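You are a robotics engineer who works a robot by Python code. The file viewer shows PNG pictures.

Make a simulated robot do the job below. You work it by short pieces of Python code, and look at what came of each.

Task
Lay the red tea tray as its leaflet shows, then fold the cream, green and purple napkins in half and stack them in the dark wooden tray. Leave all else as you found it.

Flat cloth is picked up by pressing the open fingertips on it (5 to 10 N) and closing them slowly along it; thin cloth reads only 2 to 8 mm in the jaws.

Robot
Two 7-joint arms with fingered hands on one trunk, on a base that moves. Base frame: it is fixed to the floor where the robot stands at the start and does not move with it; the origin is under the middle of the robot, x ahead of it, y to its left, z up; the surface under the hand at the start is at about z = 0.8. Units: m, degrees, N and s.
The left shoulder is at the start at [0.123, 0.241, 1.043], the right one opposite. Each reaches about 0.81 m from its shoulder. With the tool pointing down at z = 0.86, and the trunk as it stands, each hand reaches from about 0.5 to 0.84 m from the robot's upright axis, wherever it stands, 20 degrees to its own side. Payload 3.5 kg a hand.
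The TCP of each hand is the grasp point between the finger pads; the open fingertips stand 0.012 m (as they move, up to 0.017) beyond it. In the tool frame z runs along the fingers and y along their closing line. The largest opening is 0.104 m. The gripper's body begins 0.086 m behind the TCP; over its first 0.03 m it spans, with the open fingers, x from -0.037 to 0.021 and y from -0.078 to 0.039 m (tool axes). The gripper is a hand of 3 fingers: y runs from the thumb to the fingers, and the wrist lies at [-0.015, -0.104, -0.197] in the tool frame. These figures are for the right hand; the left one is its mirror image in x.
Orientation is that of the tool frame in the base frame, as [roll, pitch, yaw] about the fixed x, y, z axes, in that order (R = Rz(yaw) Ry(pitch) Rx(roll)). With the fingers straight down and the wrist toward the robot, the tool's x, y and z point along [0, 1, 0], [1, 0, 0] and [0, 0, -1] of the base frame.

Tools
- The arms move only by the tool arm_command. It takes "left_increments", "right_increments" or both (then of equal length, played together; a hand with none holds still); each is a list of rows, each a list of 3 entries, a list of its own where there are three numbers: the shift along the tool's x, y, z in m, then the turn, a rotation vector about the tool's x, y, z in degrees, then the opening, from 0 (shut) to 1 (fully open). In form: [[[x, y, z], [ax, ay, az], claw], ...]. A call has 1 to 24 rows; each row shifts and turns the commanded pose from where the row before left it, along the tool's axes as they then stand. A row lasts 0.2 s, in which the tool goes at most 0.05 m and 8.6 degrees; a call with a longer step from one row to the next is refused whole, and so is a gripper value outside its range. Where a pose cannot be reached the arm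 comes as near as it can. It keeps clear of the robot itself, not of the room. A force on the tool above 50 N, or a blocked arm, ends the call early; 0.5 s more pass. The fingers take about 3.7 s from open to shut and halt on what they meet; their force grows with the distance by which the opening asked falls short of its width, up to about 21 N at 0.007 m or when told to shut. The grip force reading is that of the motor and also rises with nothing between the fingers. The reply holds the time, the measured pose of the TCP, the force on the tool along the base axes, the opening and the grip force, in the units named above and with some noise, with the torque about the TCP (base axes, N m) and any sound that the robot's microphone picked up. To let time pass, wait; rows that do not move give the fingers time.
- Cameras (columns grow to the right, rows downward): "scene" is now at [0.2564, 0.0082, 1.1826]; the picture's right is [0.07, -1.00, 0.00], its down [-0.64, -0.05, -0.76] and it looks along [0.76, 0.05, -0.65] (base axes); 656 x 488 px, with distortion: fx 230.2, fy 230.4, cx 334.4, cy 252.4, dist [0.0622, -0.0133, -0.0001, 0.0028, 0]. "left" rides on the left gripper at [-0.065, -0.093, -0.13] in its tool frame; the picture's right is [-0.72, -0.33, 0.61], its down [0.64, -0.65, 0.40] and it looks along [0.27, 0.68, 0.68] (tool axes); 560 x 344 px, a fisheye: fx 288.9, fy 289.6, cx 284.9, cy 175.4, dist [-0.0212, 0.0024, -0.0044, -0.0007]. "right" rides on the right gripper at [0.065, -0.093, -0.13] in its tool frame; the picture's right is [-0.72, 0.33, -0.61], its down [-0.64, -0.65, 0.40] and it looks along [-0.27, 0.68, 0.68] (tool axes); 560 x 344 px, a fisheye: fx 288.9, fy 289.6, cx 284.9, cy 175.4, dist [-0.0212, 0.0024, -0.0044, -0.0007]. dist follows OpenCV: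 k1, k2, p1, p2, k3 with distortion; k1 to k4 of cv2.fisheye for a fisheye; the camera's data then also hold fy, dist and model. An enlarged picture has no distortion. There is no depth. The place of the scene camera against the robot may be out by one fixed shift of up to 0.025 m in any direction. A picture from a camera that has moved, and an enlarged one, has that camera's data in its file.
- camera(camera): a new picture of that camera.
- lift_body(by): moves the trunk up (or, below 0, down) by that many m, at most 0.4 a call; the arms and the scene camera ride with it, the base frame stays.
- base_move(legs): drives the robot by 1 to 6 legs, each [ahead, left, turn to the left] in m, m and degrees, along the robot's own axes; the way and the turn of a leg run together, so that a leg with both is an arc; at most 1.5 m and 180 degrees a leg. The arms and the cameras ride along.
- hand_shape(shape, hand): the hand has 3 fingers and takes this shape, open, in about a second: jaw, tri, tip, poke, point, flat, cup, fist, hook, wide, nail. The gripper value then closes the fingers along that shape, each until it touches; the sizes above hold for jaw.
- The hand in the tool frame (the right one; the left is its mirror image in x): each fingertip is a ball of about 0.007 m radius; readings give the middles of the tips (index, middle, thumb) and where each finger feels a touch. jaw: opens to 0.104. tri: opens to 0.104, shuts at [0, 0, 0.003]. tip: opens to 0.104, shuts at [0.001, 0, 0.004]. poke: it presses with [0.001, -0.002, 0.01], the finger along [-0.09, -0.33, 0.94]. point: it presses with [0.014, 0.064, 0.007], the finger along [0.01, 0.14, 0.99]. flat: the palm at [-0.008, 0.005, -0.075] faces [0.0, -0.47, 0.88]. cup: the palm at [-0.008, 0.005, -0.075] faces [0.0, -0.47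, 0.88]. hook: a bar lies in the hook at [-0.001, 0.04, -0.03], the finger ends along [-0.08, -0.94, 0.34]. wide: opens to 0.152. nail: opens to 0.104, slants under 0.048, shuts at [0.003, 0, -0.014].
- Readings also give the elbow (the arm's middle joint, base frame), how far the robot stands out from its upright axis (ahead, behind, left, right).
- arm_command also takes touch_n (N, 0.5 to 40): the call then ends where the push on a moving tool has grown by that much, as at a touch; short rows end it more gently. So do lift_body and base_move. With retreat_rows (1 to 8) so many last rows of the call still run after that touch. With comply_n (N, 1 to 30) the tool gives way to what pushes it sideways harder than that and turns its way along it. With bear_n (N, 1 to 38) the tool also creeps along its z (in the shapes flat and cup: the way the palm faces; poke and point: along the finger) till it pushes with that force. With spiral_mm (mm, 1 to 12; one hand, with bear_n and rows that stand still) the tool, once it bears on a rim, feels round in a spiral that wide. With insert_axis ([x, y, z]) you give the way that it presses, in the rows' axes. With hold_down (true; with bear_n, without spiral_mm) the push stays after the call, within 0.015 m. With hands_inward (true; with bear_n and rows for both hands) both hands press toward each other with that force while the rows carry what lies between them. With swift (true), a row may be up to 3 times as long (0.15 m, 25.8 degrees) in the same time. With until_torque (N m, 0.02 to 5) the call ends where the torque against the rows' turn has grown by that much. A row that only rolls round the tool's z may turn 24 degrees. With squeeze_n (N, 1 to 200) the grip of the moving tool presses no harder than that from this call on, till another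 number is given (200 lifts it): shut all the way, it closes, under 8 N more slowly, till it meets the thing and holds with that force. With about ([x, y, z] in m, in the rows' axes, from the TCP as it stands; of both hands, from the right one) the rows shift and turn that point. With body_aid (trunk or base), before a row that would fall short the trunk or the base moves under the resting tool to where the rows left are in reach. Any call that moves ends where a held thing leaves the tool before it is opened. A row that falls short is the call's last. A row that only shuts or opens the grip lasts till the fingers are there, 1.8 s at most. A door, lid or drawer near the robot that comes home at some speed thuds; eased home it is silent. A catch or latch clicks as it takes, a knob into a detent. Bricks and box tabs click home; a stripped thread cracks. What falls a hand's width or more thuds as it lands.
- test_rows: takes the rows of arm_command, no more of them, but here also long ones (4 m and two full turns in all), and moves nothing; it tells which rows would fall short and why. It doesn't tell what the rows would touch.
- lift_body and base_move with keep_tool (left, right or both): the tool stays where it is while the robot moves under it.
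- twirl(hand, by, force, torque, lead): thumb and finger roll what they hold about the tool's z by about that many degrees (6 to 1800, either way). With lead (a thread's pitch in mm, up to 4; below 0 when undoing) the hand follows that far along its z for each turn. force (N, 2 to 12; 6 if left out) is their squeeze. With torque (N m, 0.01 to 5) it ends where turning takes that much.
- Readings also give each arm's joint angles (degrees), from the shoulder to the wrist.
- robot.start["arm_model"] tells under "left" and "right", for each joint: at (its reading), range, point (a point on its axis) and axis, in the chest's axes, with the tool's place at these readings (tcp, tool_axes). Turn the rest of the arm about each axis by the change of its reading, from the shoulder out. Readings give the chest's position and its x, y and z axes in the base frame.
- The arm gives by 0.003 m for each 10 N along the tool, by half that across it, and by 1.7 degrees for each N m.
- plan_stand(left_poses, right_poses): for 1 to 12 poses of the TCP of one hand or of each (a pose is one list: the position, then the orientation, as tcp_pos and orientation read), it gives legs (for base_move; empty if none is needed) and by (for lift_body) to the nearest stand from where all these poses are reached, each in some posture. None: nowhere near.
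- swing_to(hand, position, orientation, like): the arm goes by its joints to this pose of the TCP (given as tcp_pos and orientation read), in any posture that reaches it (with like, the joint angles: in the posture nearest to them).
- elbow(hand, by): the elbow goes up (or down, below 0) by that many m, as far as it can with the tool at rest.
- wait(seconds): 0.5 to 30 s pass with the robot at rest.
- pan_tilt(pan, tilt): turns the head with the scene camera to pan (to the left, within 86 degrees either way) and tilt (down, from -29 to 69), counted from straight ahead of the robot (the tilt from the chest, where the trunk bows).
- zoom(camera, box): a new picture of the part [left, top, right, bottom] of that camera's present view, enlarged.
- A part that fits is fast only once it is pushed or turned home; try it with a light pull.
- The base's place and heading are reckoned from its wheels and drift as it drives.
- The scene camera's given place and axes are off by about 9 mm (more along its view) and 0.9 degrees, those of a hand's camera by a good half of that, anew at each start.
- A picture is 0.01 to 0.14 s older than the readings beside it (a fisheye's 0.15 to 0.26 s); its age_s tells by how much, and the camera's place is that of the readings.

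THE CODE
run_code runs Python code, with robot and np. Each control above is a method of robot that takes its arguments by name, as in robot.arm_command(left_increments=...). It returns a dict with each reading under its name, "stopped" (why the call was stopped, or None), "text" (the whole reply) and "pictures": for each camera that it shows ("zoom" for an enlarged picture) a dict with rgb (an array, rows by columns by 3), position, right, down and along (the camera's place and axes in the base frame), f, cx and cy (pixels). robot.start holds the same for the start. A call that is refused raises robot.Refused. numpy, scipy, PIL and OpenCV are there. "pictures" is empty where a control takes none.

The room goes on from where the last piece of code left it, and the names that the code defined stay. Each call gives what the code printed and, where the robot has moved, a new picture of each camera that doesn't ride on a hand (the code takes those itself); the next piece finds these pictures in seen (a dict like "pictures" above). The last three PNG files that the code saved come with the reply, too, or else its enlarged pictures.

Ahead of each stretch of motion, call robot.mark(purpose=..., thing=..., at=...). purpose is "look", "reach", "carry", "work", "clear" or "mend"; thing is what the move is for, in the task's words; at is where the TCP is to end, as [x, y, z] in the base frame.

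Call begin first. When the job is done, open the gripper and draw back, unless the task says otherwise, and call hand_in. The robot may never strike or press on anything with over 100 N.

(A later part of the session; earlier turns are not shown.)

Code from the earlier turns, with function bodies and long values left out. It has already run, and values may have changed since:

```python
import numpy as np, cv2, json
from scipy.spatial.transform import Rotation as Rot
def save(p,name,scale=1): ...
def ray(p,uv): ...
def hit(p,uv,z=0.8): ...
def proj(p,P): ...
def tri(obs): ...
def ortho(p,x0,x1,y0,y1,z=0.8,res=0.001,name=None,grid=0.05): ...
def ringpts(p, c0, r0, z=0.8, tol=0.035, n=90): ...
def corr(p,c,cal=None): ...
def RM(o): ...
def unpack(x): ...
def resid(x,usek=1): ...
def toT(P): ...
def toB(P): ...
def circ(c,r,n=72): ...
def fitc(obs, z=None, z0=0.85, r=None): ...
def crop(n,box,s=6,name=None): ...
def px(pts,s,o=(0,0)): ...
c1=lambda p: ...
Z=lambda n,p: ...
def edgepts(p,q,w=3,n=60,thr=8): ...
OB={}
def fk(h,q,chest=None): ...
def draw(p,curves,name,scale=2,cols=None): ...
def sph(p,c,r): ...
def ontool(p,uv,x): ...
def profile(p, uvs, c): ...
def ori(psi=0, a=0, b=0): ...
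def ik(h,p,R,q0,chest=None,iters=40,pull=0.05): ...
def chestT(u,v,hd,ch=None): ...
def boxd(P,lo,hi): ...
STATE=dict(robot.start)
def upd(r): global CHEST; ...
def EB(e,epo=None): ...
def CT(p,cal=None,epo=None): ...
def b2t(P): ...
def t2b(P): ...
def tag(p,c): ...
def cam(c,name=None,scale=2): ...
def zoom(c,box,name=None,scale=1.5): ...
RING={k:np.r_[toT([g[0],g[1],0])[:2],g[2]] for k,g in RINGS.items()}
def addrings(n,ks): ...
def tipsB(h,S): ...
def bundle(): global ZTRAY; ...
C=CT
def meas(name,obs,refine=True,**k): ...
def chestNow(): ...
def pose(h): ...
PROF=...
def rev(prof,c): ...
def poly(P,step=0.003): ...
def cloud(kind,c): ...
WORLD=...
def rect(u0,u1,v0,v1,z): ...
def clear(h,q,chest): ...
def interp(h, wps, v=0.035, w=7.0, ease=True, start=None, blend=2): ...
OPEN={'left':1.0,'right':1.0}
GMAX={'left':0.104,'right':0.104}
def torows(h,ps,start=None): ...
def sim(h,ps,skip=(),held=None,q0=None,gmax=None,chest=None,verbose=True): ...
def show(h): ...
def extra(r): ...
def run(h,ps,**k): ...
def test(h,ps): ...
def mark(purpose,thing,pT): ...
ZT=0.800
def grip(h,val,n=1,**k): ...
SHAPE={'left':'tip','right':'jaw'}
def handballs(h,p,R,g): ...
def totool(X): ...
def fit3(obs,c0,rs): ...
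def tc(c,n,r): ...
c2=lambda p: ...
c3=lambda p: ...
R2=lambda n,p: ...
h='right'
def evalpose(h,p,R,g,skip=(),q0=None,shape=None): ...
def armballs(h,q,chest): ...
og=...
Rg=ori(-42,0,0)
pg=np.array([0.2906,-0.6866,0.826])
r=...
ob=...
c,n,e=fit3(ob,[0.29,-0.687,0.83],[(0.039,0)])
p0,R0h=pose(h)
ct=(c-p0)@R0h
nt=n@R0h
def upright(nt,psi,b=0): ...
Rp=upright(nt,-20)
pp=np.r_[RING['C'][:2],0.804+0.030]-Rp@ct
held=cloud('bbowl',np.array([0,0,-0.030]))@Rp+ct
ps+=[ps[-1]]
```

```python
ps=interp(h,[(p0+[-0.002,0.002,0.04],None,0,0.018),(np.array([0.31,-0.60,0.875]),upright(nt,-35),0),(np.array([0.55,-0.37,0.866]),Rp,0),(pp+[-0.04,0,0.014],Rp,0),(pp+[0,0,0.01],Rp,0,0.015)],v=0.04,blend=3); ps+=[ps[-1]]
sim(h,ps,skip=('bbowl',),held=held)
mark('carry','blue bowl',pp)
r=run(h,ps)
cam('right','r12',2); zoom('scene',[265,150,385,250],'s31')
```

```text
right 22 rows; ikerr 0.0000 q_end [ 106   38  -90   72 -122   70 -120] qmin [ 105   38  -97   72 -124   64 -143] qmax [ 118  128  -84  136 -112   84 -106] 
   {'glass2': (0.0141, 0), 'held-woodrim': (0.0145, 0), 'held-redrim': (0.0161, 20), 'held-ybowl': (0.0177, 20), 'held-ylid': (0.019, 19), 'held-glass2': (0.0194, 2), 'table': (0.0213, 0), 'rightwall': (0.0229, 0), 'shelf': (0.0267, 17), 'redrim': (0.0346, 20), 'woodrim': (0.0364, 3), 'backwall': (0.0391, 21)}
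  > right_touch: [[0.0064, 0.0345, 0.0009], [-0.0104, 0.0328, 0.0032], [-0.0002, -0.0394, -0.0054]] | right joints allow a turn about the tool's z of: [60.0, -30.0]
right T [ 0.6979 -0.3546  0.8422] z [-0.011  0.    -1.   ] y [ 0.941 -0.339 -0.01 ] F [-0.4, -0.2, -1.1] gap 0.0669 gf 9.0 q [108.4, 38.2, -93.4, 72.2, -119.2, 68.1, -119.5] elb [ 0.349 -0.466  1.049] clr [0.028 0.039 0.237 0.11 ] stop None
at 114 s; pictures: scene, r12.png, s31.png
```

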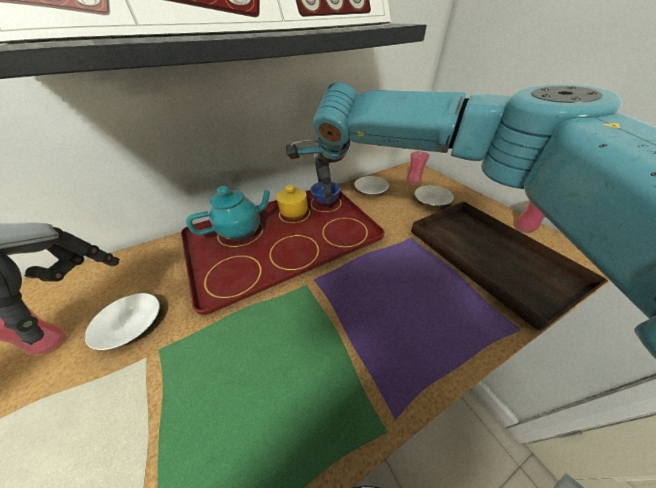

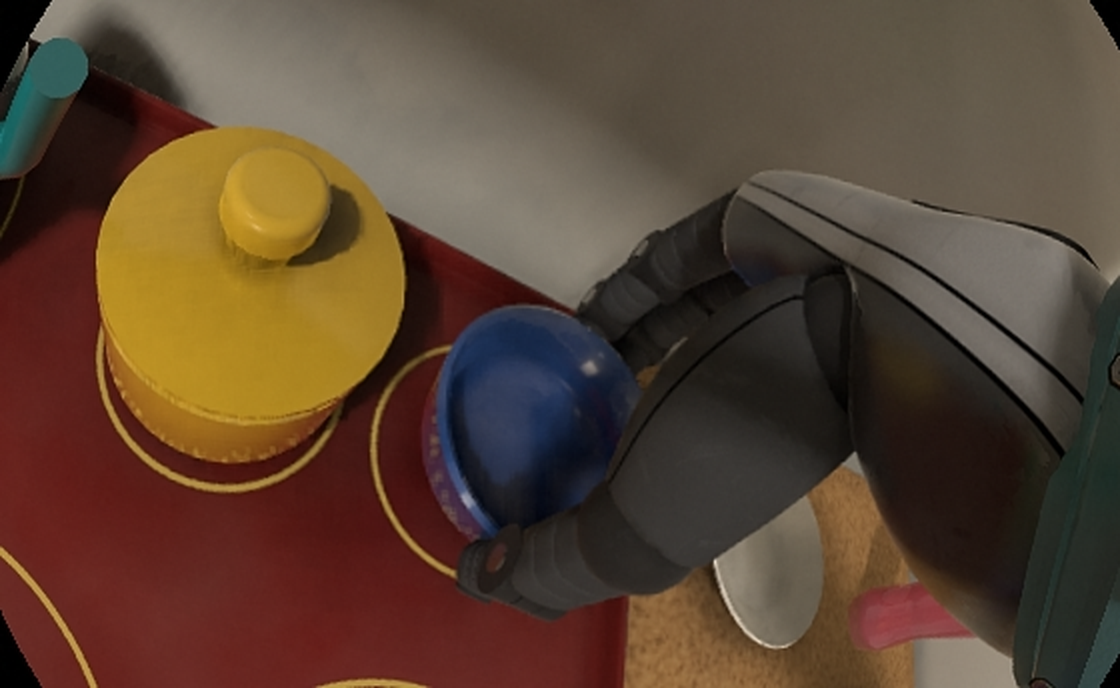

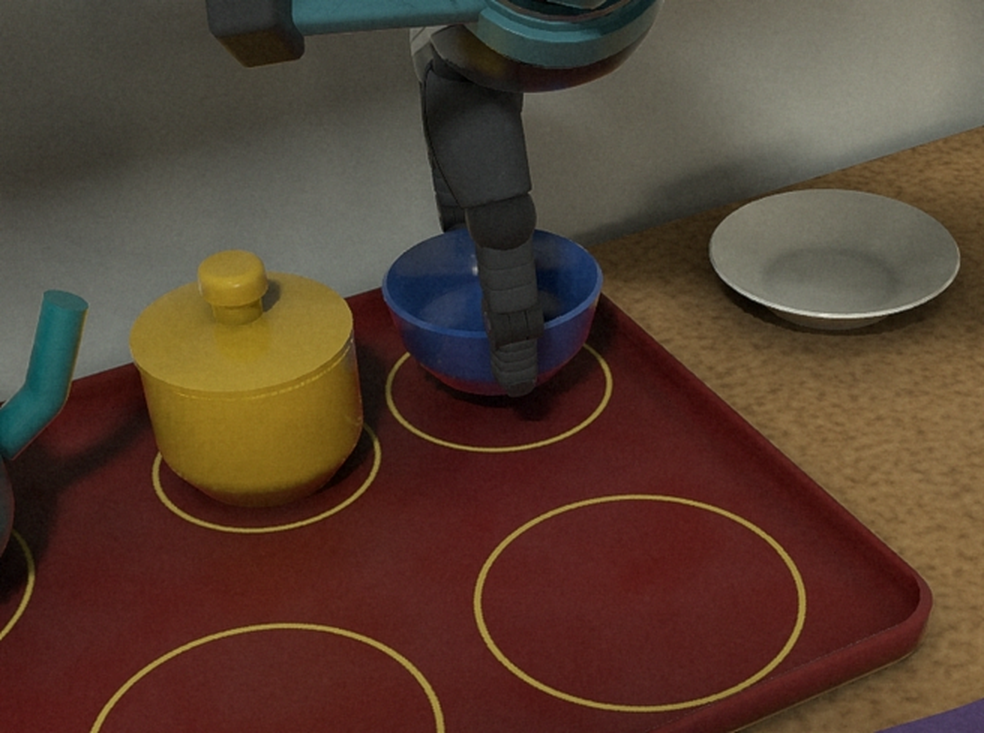

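```python
q,e=fitc([R2('r12',[(438,400),(455,345),(500,310),(530,305),(580,322),(620,355),(640,385),(447,470),(470,510),(492,535)]),Z('s31',[(383,288),(420,243),(560,234),(603,276),(570,317),(450,335),(400,317)])],z0=0.845); print(q,e,RING['C'])
p0,R0h=pose(h); d=np.clip(RING['C'][:2]-q[:2],-0.004,0.004)
r=run(h,interp(h,[(p0+np.r_[d,-0.004],None,0),(p0+np.r_[d,-0.018],None,0)],v=0.004,blend=1),touch_n=3); print(pose(h)[0]-p0)
WORLD['bbowl']=('bbowl',[*RING['C'][:2],0.804])
if r['stopped']:
    mark('clear','blue bowl',[0.63,-0.45,0.875]); r=grip(h,0.88)
for psi in (0,-20,-40): print('s2',psi,evalpose(h,[0.694,-0.502,0.817],ori(psi,0,0),0.118,skip=('saucer2',)))
for psi in (20,0,-20,-40): print('s3',psi,evalpose(h,[0.561,-0.61,0.817],ori(psi,0,0),0.118,skip=('saucer3',)))
for k in 'EF':
    for psi in (45,30,-30,-45,-60,-90): print(k,psi,evalpose(h,[*RING[k][:2],0.821],ori(psi,0,0),0.112))
for psi in (45,30,-30,-45,-60): print('D',psi,evalpose('left',[*RING['D'][:2],0.821],ori(psi,0,0),0.112,shape='jaw'))
```

```text
[ 0.6986 -0.3541  0.8478  0.0386] 0.00043502849350349584 [ 0.6997 -0.3542  0.0411]
  > right_touch: [[0.0075, 0.0337, 0.0005], [-0.0103, 0.0334, 0.0036], [-0.0004, -0.0377, -0.005]] | right joints allow a turn about the tool's z of: [60.0, -30.0] | stopped in row 5 (right hand): the force on the tool changed by as much as was asked; the commanded pose now lies on the row's line, as far along as the tool got
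right T [ 0.6989 -0.3543  0.829 ] z [-0.009 -0.    -1.   ] y [ 0.941 -0.339 -0.009] F [0.1, 0.3, -0.6] gap 0.066 gf 8.9 q [107.1, 38.0, -93.8, 71.8, -120.2, 66.8, -118.7] elb [ 0.351 -0.464  1.042] clr [0.041 0.038 0.237 0.097] stop stopped in row 5 (right hand): the force on the tool changed by as much as was asked; the commanded pose now lies on the row's line, as far along as the tool got
[ 0.001   0.0003 -0.0132]
  > left_mean force: [-0.65, -0.1, -0.78] | right_mean force: [0.02, 0.34, -0.19] | right joints allow a turn about the tool's z of: [60.0, -30.0]
right T [ 0.6989 -0.3542  0.8295] z [-0.009 -0.    -1.   ] y [ 0.941 -0.339 -0.009] F [0.0, 0.7, 0.3] gap 0.0911 gf 0.2 q [107.1, 37.9, -93.8, 71.8, -120.1, 66.8, -118.8] elb [ 0.351 -0.464  1.043] clr [0.041 0.038 0.238 0.097] stop None
  tips [[0.0057, 0.0533, 0.0034], [-0.0103, 0.0529, 0.0044], [0.0004, -0.0536, 0.003]]
s2 0 [ 103   50  -90   56  -95   50 -171] err 0.007 {'tab': 0.011, 'bw': 0.021, 'shelf': 0.062}
s2 -20 [ 105   49  -93   62 -112   55 -140] err 0.000 {'tab': 0.011, 'bw': 0.023, 'shelf': 0.055}
s2 -40 [ 106   45  -95   60 -120   66 -116] err 0.000 {'tab': 0.011, 'bw': 0.033, 'redrim': 0.048}
s3 20 [  90   72  -70   61  -75   60 -171] err 0.171 {'woodrim': -0.002, 'tab': 0.011, 'glass3': 0.025}
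s3 0 [ 102   79  -90   78  -89   49 -171] err 0.037 {'woodrim': -0.005, 'tab': 0.011, 'glass3': 0.015}
s3 -20 [ 105   79  -93   86 -110   53 -146] err 0.000 {'woodrim': -0.002, 'tab': 0.011, 'glass3': 0.015}
s3 -40 [ 106   76  -94   89 -122   64 -118] err 0.000 {'woodrim': 0.009, 'tab': 0.011, 'glass3': 0.023}
E 45 [ 106   47  -93  101  -99   50 -167] err 0.000 {'tab': 0.013, 'redrim': 0.014, 'pot': 0.032}
E 30 [ 107   46  -95  106 -113   55 -142] err 0.000 {'redrim': 0.005, 'tab': 0.013, 'pot': 0.035}
E -30 [ 110   29  -99  104 -125   93  -74] err 0.000 {'redrim': 0.005, 'tab': 0.013, 'ybowl': 0.035}
E -45 [ 110   24  -99   98 -120  100  -62] err 0.000 {'tab': 0.013, 'redrim': 0.014, 'ybowl': 0.039}
E -60 [ 110   19  -99   91 -115  106  -51] err 0.000 {'tab': 0.013, 'redrim': 0.026, 'ybowl': 0.05}
E -90 [ 112   10 -103   72 -100  112  -31] err 0.000 {'tab': 0.013, 'lid': 0.044, 'redrim': 0.047}
F 45 [  97   62  -82   96  -87   54 -171] err 0.081 {'tab': 0.013, 'redrim': 0.013, 'ybowl': 0.043}
F 30 [ 105   63  -93  103 -100   50 -167] err 0.000 {'redrim': 0.004, 'tab': 0.013, 'bbowl': 0.033}
F -30 [ 109   52  -97  111 -128   85  -87] err 0.000 {'redrim': 0.004, 'tab': 0.013, 'bbowl': 0.028}
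F -45 [ 110   46  -98  107 -125   94  -74] err 0.000 {'redrim': 0.007, 'tab': 0.013, 'bbowl': 0.038}
F -60 [ 110   41  -99  101 -121  102  -61] err 0.000 {'redrim': 0.001, 'tab': 0.013, 'bbowl': 0.051}
F -90 [ 110   32 -100   85 -109  112  -40] err 0.000 {'redrim': 0.0, 'tab': 0.013, 'shelf': 0.052}
D 45 [  98   -5  -83   71   45 -112  112] err 0.000 {'redrim': 0.012, 'tab': 0.013, 'pot': 0.055}
D 30 [  98    0  -83   81   44 -106  102] err 0.000 {'redrim': 0.005, 'tab': 0.013, 'pot': 0.042}
D -30 [ 94  18 -78  94  53 -72  46] err 0.000 {'redrim': 0.005, 'tab': 0.013, 'pot': 0.014}
D -45 [ 93  20 -76  91  62 -65  26] err 0.000 {'tab': 0.013, 'redrim': 0.014, 'pot': 0.018}
D -60 [ 93  20 -74  85  74 -62   3] err 0.000 {'redrim': 0.01, 'tab': 0.013, 'pot': 0.028}
at 117 s; pictures: scene
```

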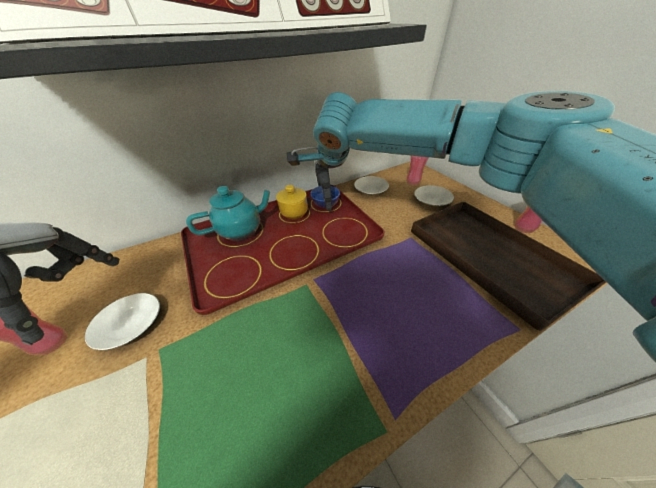

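```python
p0,R0h=pose(h); Rg=ori(-30,0,0); pg=np.array([0.694,-0.502,0.817])
ps=interp(h,[(p0+[-0.002,0,0.024],None,0.88,0.012),(np.array([0.672,-0.41,0.855]),ori(-24,0,0),0.95),(np.array([0.668,-0.485,0.855]),Rg,1.0)],v=0.03,blend=2); sim(h,ps)
r=run(h,ps)
mark('reach','saucer',pg)
r=upd(robot.hand_shape(shape='wide',hand=h)); SHAPE[h]='wide'; OPEN[h]=1; GMAX[h]=0.152
ps=interp(h,[(pg+[0,0,0.03],Rg,0.8)],v=0.01); ps+=[ps[-1]]*2; sim(h,ps)
r=run(h,ps); print(STATE['right_fingertips'])
cam('right','r13',2); zoom('scene',[300,140,420,235],'s32')
```

```text
right 8 rows; ikerr 0.0000 q_end [ 111   53  -95   75 -118   68 -122] qmin [ 108   38  -95   72 -120   67 -122] qmax [ 111   53  -94   79 -118   69 -118] 
   {'bbowl': (0.0052, 0), 'redrim': (0.0146, 0), 'shelf': (0.0168, 7), 'table': (0.0246, 0), 'saucer2': (0.028, 5), 'backwall': (0.0309, 0)}
  > right joints allow a turn about the tool's z of: [70.0, -30.0]
right T [ 0.6672 -0.4852  0.8548] z [-0.004  0.004 -1.   ] y [ 0.867 -0.499 -0.005] F [-0.2, 0.6, -0.6] gap 0.1036 gf 0.0 q [109.2, 52.7, -92.2, 74.6, -118.8, 68.5, -122.3] elb [ 0.301 -0.524  1.051] clr [0.016 0.073 0.178 0.123] stop None
right 7 rows; ikerr 0.0000 q_end [ 108   48  -93   62 -116   64 -128] qmin [ 108   48  -93   62 -119   64 -128] qmax [ 109   52  -92   73 -116   68 -123] 
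   {'shelf': (0.0176, 0), 'backwall': (0.0253, 6), 'saucer2': (0.0292, 3)}
  > left_mean force: [-0.66, -0.04, -0.8] | right_mean force: [-0.4, -0.01, -0.03] | right joints allow a turn about the tool's z of: [50.0, -30.0]
right T [ 0.6939 -0.5019  0.8467] z [ 0.003 -0.002 -1.   ] y [ 0.863 -0.505  0.003] F [-0.7, 0.1, -0.1] gap 0.1219 gf 0.1 q [107.7, 47.8, -91.8, 62.7, -117.4, 64.3, -127.9] elb [ 0.319 -0.506  1.046] clr [0.026 0.047 0.196 0.115] stop None
[[0.0066, 0.0666, -0.0022], [-0.0111, 0.0677, -0.0007], [0.0016, -0.0674, -0.0027]]
at 122 s; pictures: scene, r13.png, s32.png
```

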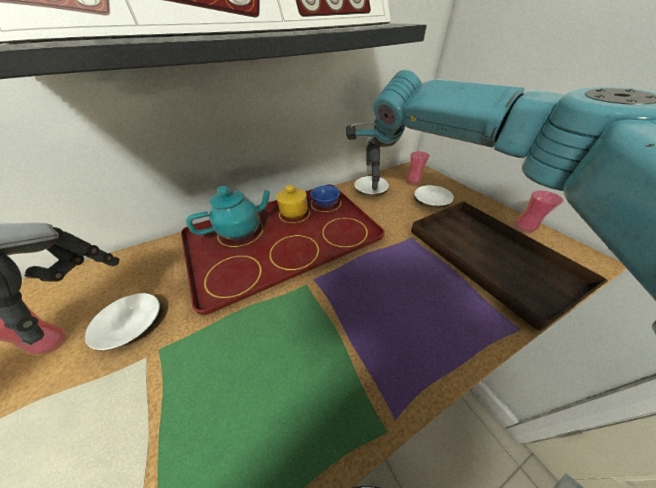

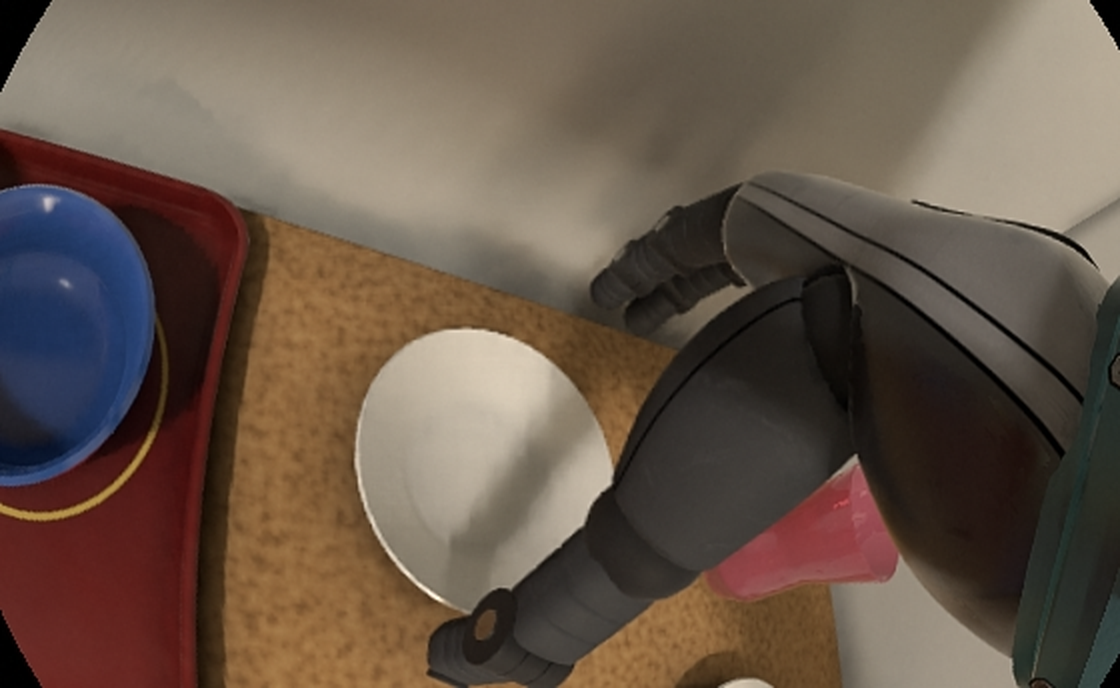

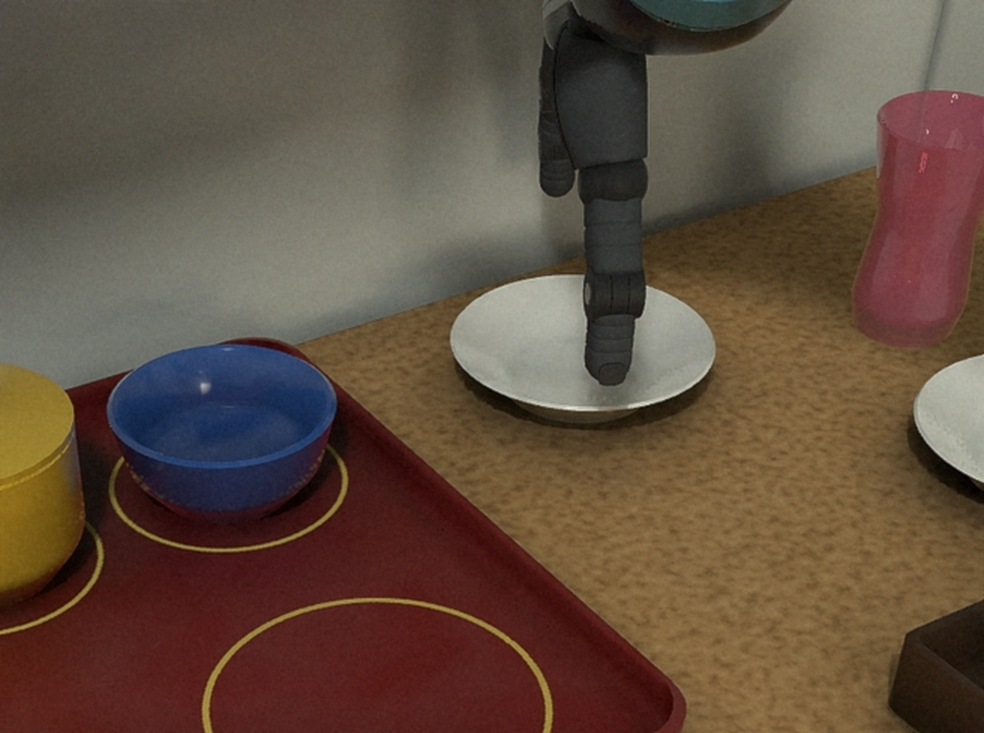

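```python
meas('saucer2',[R2('r13',[(355,455),(380,365),(465,327),(550,358),(600,420),(613,470),(385,548),(440,603)]),Z('s32',[(450,340),(560,274),(716,348),(590,411),(500,395),(680,300)])])
q=OB['saucer2']; pg=np.array([q[0],q[1],0.8165])
ps=interp(h,[(pg,Rg,0.76)],v=0.012); ps+=[ps[-1]]
r=run(h,ps)
r=grip(h,0,n=2,squeeze_n=9)
cam('right','r14',2); zoom('scene',[320,140,430,225],'s33')
```

```text
saucer2    [ 0.6946 -0.503   0.8163] r 0.0495 e 0.0005 | manual [ 0.6951 -0.5033  0.8161  0.0499]
  > right joints allow a turn about the tool's z of: [50.0, -20.0]
right T [ 0.6946 -0.5032  0.8168] z [ 0.003 -0.002 -1.   ] y [ 0.867 -0.498  0.003] F [-0.3, -0.1, 0.3] gap 0.1157 gf 0.0 q [104.5, 47.6, -92.2, 61.8, -118.3, 60.8, -127.2] elb [ 0.319 -0.505  1.033] clr [0.055 0.046 0.197 0.085] stop None
  > left_mean force: [-0.61, -0.03, -0.82] | right_mean force: [-0.33, -0.06, 0.41] | right_touch: [[0.0052, 0.0446, -0.0007], [-0.0099, 0.0438, -0.0008], [0.0006, -0.0517, -0.0014]] | right joints allow a turn about the tool's z of: [50.0, -20.0]
right T [ 0.6945 -0.503   0.8174] z [ 0.002  0.001 -1.   ] y [ 0.867 -0.498  0.002] F [-0.6, -0.3, 1.5] gap 0.0887 gf 9.2 q [104.6, 47.6, -92.2, 61.8, -118.2, 60.8, -127.2] elb [ 0.319 -0.505  1.033] clr [0.054 0.046 0.197 0.086] stop None
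  tips [[0.0056, 0.0521, 0.0048], [-0.0106, 0.0463, 0.0041], [-0.0005, -0.0568, 0.0018]]
at 125 s; pictures: scene, r14.png, s33.png
```

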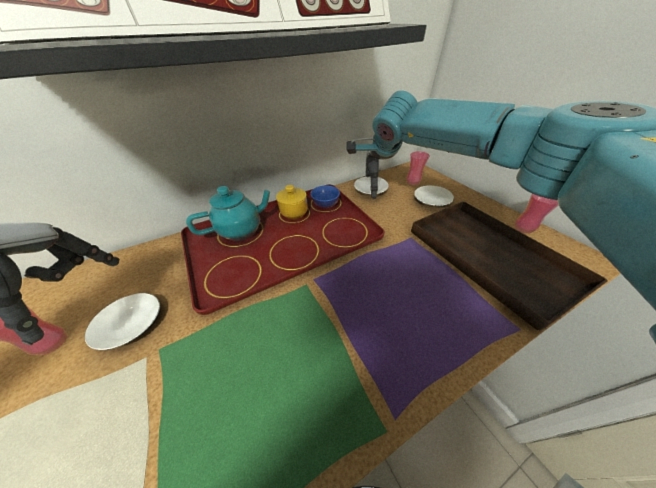

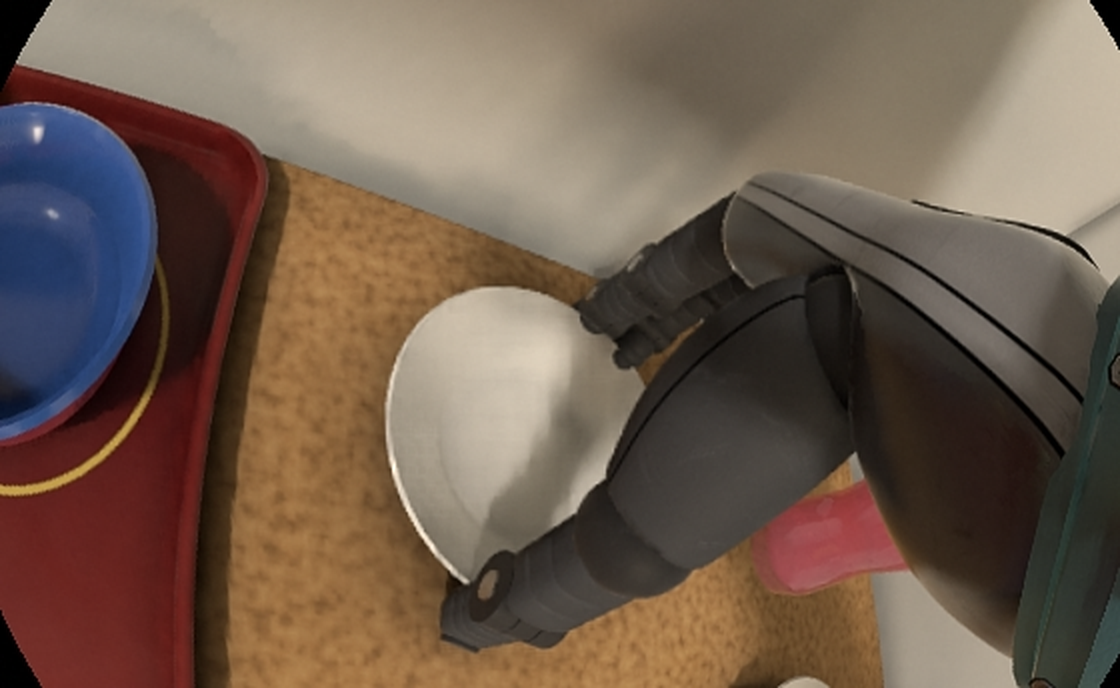

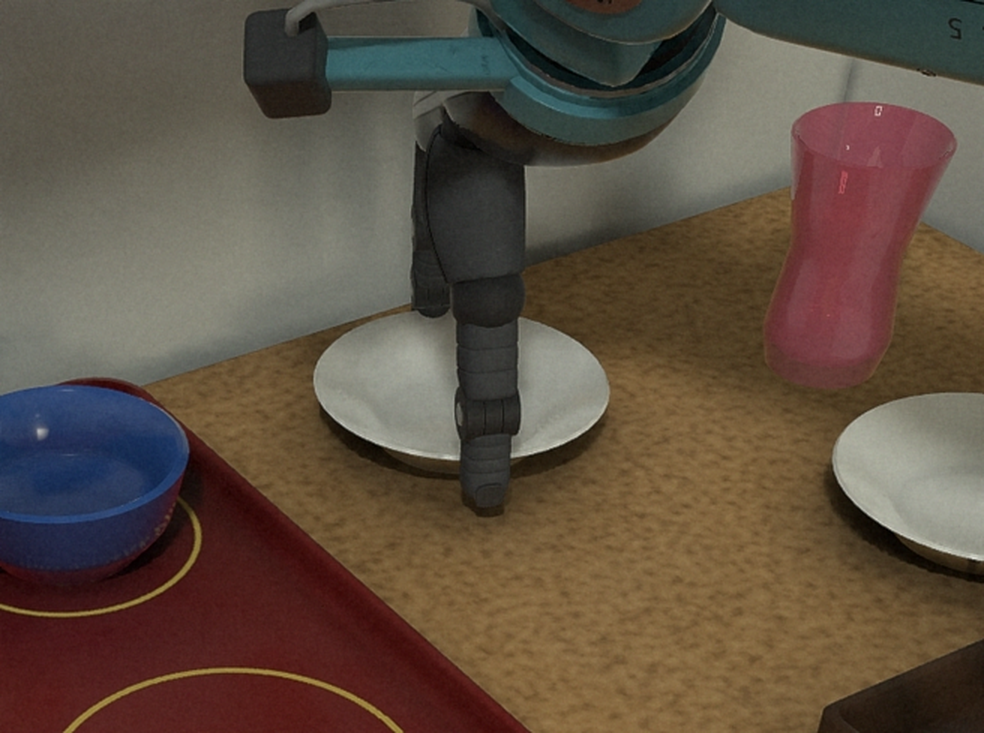

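```python
p0,R0h=pose(h); PGRAB=p0.copy(); ct=np.array([0,-0.002,0.0]); Rp=ori(-45,0,0)
pp=np.r_[RING['E'][:2],p0[2]+0.004]-Rp@ct
held=cloud('saucer',np.array([0,0,-0.017]))@Rg+ct
ps=interp(h,[(p0+[-0.005,0,0.024],Rg,0,0.01),(np.array([0.61,-0.46,0.85]),ori(-35,0,0),0,0.03),(pp+[0,-0.06,0.024],Rp,0),(pp+[0,0,0.01],Rp,0,0.018)],v=0.035,blend=3); ps+=[ps[-1]]
sim(h,ps,skip=('saucer2',),held=held)
mark('carry','saucer',pp)
r=run(h,ps,squeeze_n=7); print(STATE['right_fingertips'])
cam('right','r15',2); zoom('scene',[225,185,365,295],'s34')
```

```text
right 18 rows; ikerr 0.0000 q_end [ 113   24 -101   98 -118   99  -62] qmin [ 105   24 -101   62 -125   61 -127] qmax [ 113   58  -92  104 -118  100  -62] 
   {'table': (0.01, 0), 'held-redrim': (0.0162, 8), 'redrim': (0.0243, 7), 'held-bbowl': (0.026, 8), 'shelf': (0.0278, 4)}
  > right_touch: [[0.0046, 0.0468, -0.0017], [-0.0085, 0.045, -0.0036], [0.0003, -0.0487, 0.0009]] | right joints allow a turn about the tool's z of: [90.0, -90.0]
right T [ 0.5724 -0.2071  0.8307] z [-0.004  0.001 -1.   ] y [ 0.71  -0.704 -0.003] F [-0.3, -0.2, -0.8] gap 0.0891 gf 6.5 q [110.0, 24.6, -97.1, 98.0, -120.4, 101.3, -63.6] elb [ 0.381 -0.401  1.057] clr [0.072 0.171 0.301 0.099] stop None
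[[0.0054, 0.0523, 0.004], [-0.0108, 0.0455, 0.0037], [-0.0002, -0.0546, 0.0025]]
at 129 s; pictures: scene, r15.png, s34.png
```

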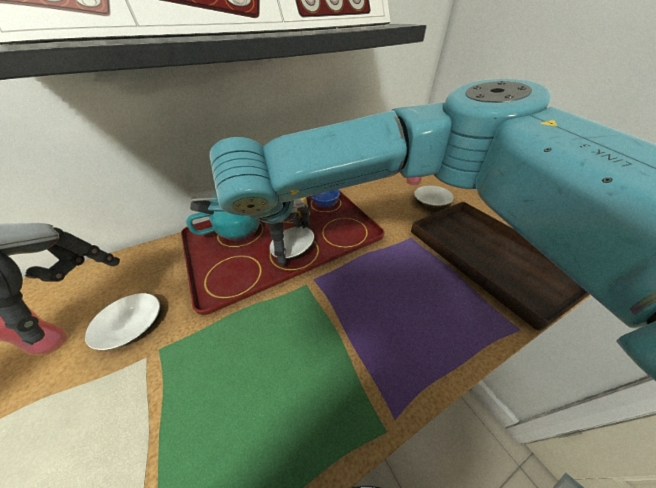

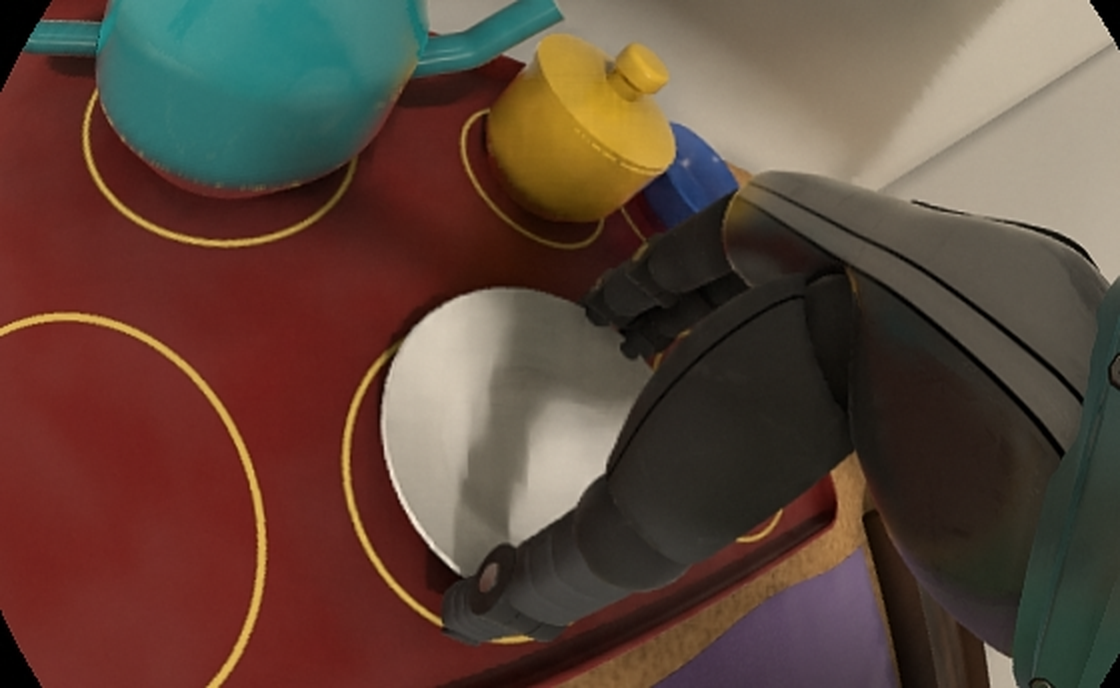

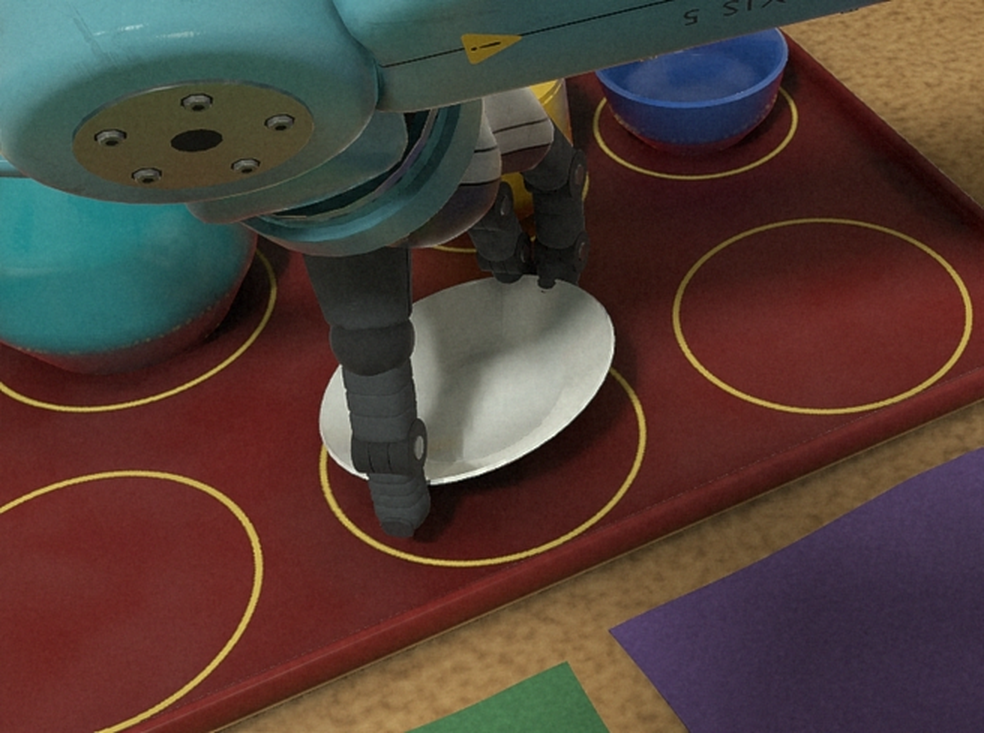

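```python
ob=[(*R2('r15',[(381,420),(405,340),(460,295),(505,287),(560,297),(400,500),(440,560),(462,578)]),0),(*Z('s34',[(319,415),(335,372),(420,300),(470,281),(590,292),(615,340),(590,400),(520,460),(450,483),(340,465)]),0)]
c,n,e=fit3(ob,[0.57,-0.205,0.83],[(0.0493,0)]); print(c,n,np.degrees(np.arccos(n[2])),e,RING['E'])
foot=c-n*0.0165; p0,R0h=pose(h); d=np.clip(RING['E'][:2]-foot[:2],-0.005,0.005); print(foot,d)
r=run(h,interp(h,[(p0+np.r_[d,-0.003],None,0),(p0+np.r_[d,-0.014],None,0)],v=0.003,blend=1),touch_n=3); print(pose(h)[0]-p0)
zoom('scene',[225,185,365,295],'s35')
```

```text
[ 0.5752 -0.2061  0.8302] [0.1147 0.163  0.9799] 11.494982463854885 0.0006452698841578053 [ 0.5703 -0.2056  0.0523]
[ 0.5733 -0.2088  0.814 ] [-0.003   0.0031]
  > right_touch: [[0.0044, 0.0455, -0.0026], [-0.0098, 0.0445, -0.0031], [0.0006, -0.0503, -0.0008]] | right joints allow a turn about the tool's z of: [100.0, -90.0] | stopped in row 6 (right hand): the force on the tool changed by as much as was asked; the commanded pose now lies on the row's line, as far along as the tool got
right T [ 0.5691 -0.2039  0.8215] z [-0.004  0.004 -1.   ] y [ 0.71  -0.704 -0.005] F [-0.3, 0.0, 1.4] gap 0.0902 gf 6.7 q [109.0, 24.3, -97.5, 98.5, -121.0, 101.0, -62.4] elb [ 0.381 -0.4    1.052] clr [0.081 0.175 0.302 0.089] stop stopped in row 6 (right hand): the force on the tool changed by as much as was asked; the commanded pose now lies on the row's line, as far along as the tool got
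[-0.0033  0.0032 -0.0092]
at 131 s; pictures: scene, s35.png
```

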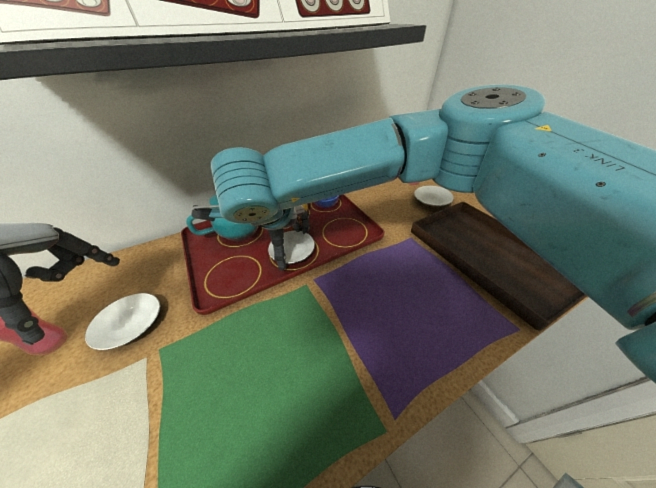

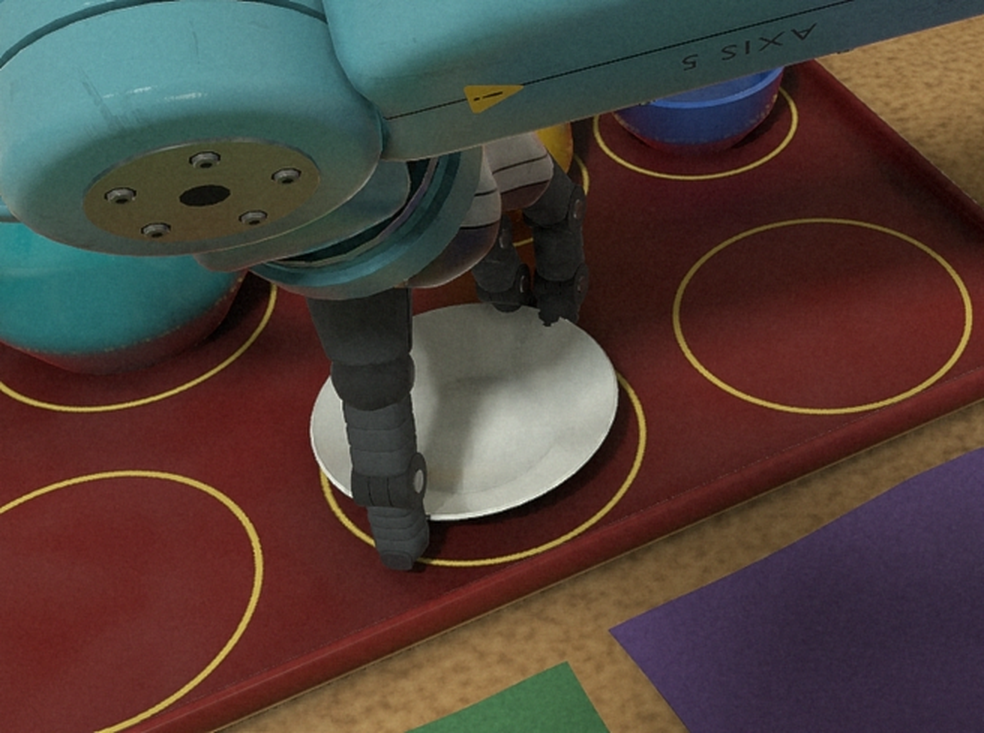

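```python
mark('clear','saucer',pose(h)[0]+[0,0,0.035])
r=grip(h,0.76)
if 'right_touch' in r['text']: print('still touching')
else:
    WORLD['saucer2']=('saucer',[*RING['E'][:2],0.804]); WORLD['saucer3']=('saucer',[0.5615,-0.61,ZT])
    p0,R0h=pose(h); Rg=ori(-50,0,0); pg=np.array([0.5615,-0.61,0.8165])
    ps=interp(h,[(p0+[0,0,0.032],None,0.76,0.016),(np.array([0.562,-0.56,0.86]),Rg,0.78),(pg+[0,0,0.03],Rg,0.78,0.02)],v=0.045,blend=2); ps+=[ps[-1]]*2
    q=sim(h,ps); sim(h,interp(h,[(pg,Rg,0.76)],start=ps[-1],v=0.012),q0=q)
    mark('reach','saucer',pg)
    r=run(h,ps)
    cam('right','r16',2); zoom('scene',[225,185,365,295],'s36'); zoom('scene',[380,140,490,225],'s37')
```

```text
> left_mean force: [-0.68, -0.21, -0.79] | right_mean force: [-0.16, 0.02, 0.31] | right joints allow a turn about the tool's z of: [100.0, -90.0]
right T [ 0.5692 -0.2038  0.8211] z [-0.004  0.001 -1.   ] y [ 0.71  -0.704 -0.003] F [-0.2, 0.0, 0.0] gap 0.1162 gf 0.1 q [109.0, 24.2, -97.6, 98.4, -121.1, 101.1, -62.4] elb [ 0.382 -0.399  1.051] clr [0.082 0.174 0.303 0.089] stop None
  tips [[0.0061, 0.0646, -0.0013], [-0.0114, 0.0647, 0.0007], [0.0018, -0.065, -0.0015]]
right 16 rows; ikerr 0.0000 q_end [ 115   74 -101   89 -122   73 -109] qmin [ 111   24 -104   89 -123   73 -109] qmax [ 119   74  -98  107 -117  101  -62] 
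   {'saucer2': (0.009, 0), 'redrim': (0.0163, 0), 'table': (0.022, 0), 'glass3': (0.0267, 12), 'woodrim': (0.027, 13), 'saucer3': (0.0277, 13), 'ylid': (0.0377, 2), 'ybowl': (0.0381, 2)}
right 4 rows; ikerr 0.0000 q_end [ 111   73 -101   88 -124   70 -106] qmin [ 111   73 -101   88 -124   70 -109] qmax [ 114   74 -101   89 -123   73 -106] 
   {'saucer3': (0.0071, 3), 'table': (0.0095, 3), 'woodrim': (0.0174, 2), 'glass3': (0.0285, 0)}
  > left_mean force: [-0.78, -0.2, -0.41] | right_mean force: [-0.33, 0.31, -0.01] | right joints allow a turn about the tool's z of: [80.0, -40.0]
right T [ 0.5596 -0.6098  0.8476] z [ 0.     0.002 -1.   ] y [ 0.638 -0.77  -0.002] F [-0.7, 0.6, 0.1] gap 0.1179 gf 0.0 q [117.1, 73.8, -103.1, 89.1, -121.8, 73.0, -108.4] elb [ 0.205 -0.584  1.058] clr [0.08  0.186 0.098 0.116] stop None
at 136 s; pictures: scene, r16.png, s36.png, s37.png
```

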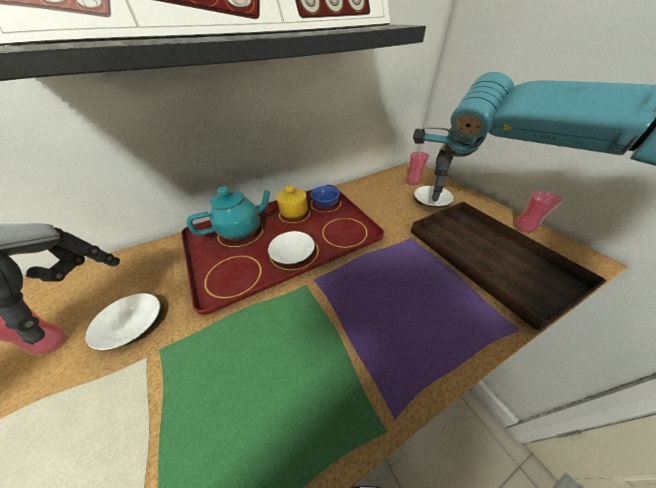

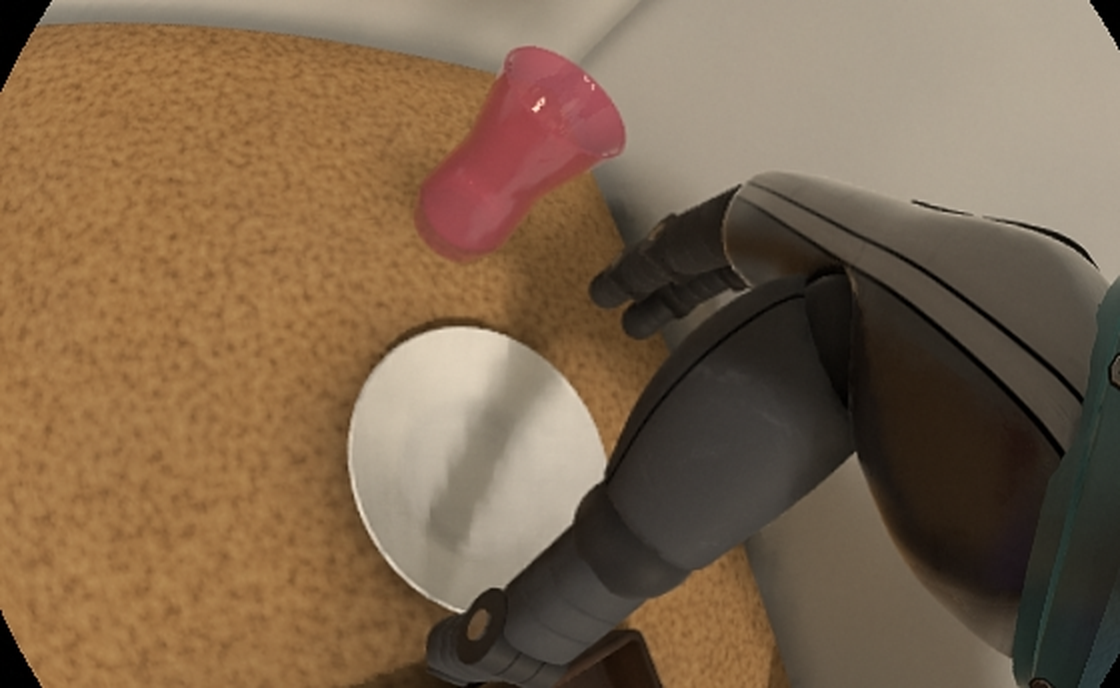

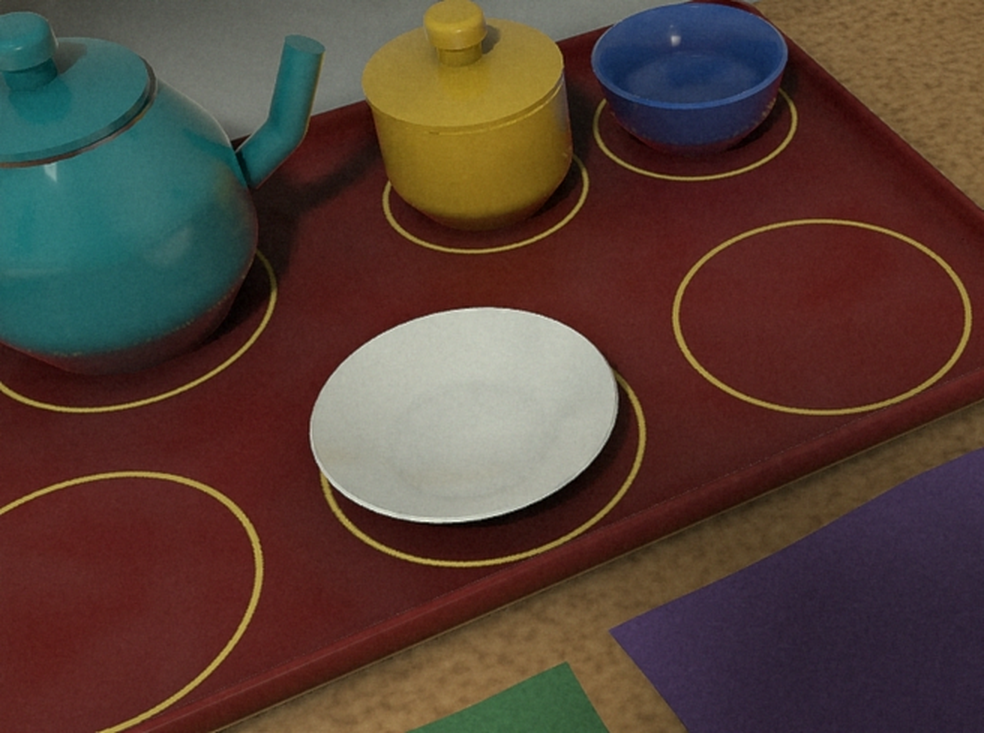

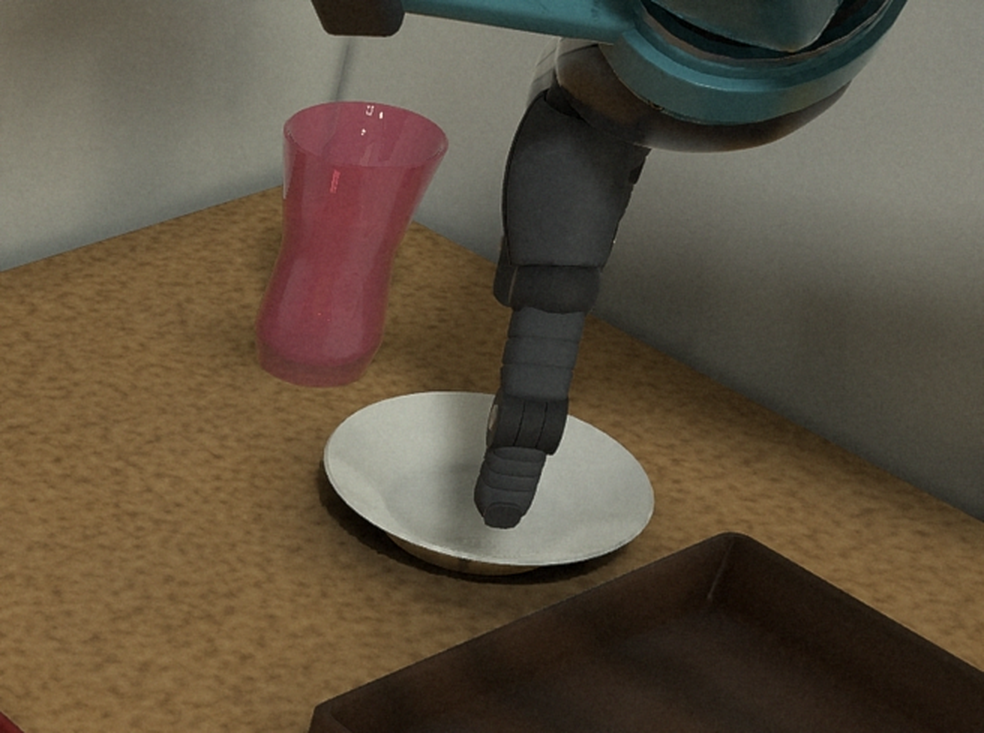

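```python
meas('sE',[Z('s36',[(309,430),(345,360),(420,316),(485,306),(570,328),(619,400),(590,460),(520,507),(440,522),(350,497)])],r=0.0493,z0=0.82); meas('sE',[Z('s36',[(309,430),(345,360),(420,316),(485,306),(570,328),(619,400),(590,460),(520,507),(440,522),(350,497)])],z=0.8205); print(RING['E'])
meas('saucer3',[R2('r16',[(348,455),(375,365),(460,326),(545,356),(595,420),(607,468),(380,548),(440,606)]),Z('s37',[(324,455),(440,391),(654,497),(530,565),(400,536),(600,437)])])
meas('glass3',[R2('r16',[(503,68),(528,46),(585,72),(626,132),(608,158),(545,125)]),Z('s37',[(283,128),(355,101),(448,143),(385,168)])],refine=False)
q=OB['saucer3']; pg=np.array([q[0],q[1],0.8165])-Rg[:,0]*-0.002
ps=interp(h,[(pg,Rg,0.76)],v=0.012); ps+=[ps[-1]]
r=run(h,ps)
r=grip(h,0,n=2,squeeze_n=7)
cam('right','r17',2)
```

```text
sE         [ 0.5701 -0.2016  0.8214] r 0.0493 e 0.0003 | manual [ 0.5707 -0.2019  0.8212  0.0493]
sE         [ 0.5711 -0.2018  0.8205] r 0.0494 e 0.0003 | manual [ 0.5715 -0.202   0.8205  0.0494]
[ 0.5703 -0.2056  0.0523]
saucer3    [ 0.5608 -0.6097  0.8159] r 0.0496 e 0.0005 | manual [ 0.5613 -0.6098  0.8158  0.0497]
glass3     [ 0.6694 -0.6438  0.876 ] r 0.0267 e 0.0009 | manual [ 0.6694 -0.6438  0.876   0.0267]
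  > right joints allow a turn about the tool's z of: [80.0, -40.0]
right T [ 0.5623 -0.6087  0.8162] z [-0.001  0.001 -1.   ] y [ 0.644 -0.765 -0.002] F [0.0, 0.2, 0.2] gap 0.1166 gf 0.0 q [113.2, 73.1, -104.2, 88.3, -123.5, 68.8, -105.9] elb [ 0.209 -0.583  1.05 ] clr [0.099 0.183 0.099 0.084] stop None
  > left_mean force: [-0.75, -0.19, -0.4] | right_mean force: [-0.28, 0.23, 0.12] | right_touch: [[0.0058, 0.0458, -0.0026], [-0.0098, 0.0463, -0.0029], [0.0015, -0.049, -0.0028]] | right joints allow a turn about the tool's z of: [80.0, -40.0]
right T [ 0.5623 -0.6083  0.8162] z [-0.001  0.001 -1.   ] y [ 0.645 -0.764 -0.002] F [-0.7, 0.3, 0.4] gap 0.0869 gf 6.7 q [113.2, 73.1, -104.2, 88.3, -123.4, 68.8, -105.9] elb [ 0.209 -0.583  1.05 ] clr [0.099 0.183 0.099 0.084] stop None
  tips [[0.0065, 0.0506, 0.0044], [-0.0122, 0.0481, 0.0041], [0.0001, -0.0556, 0.0016]]
at 139 s; pictures: scene, r17.png
```

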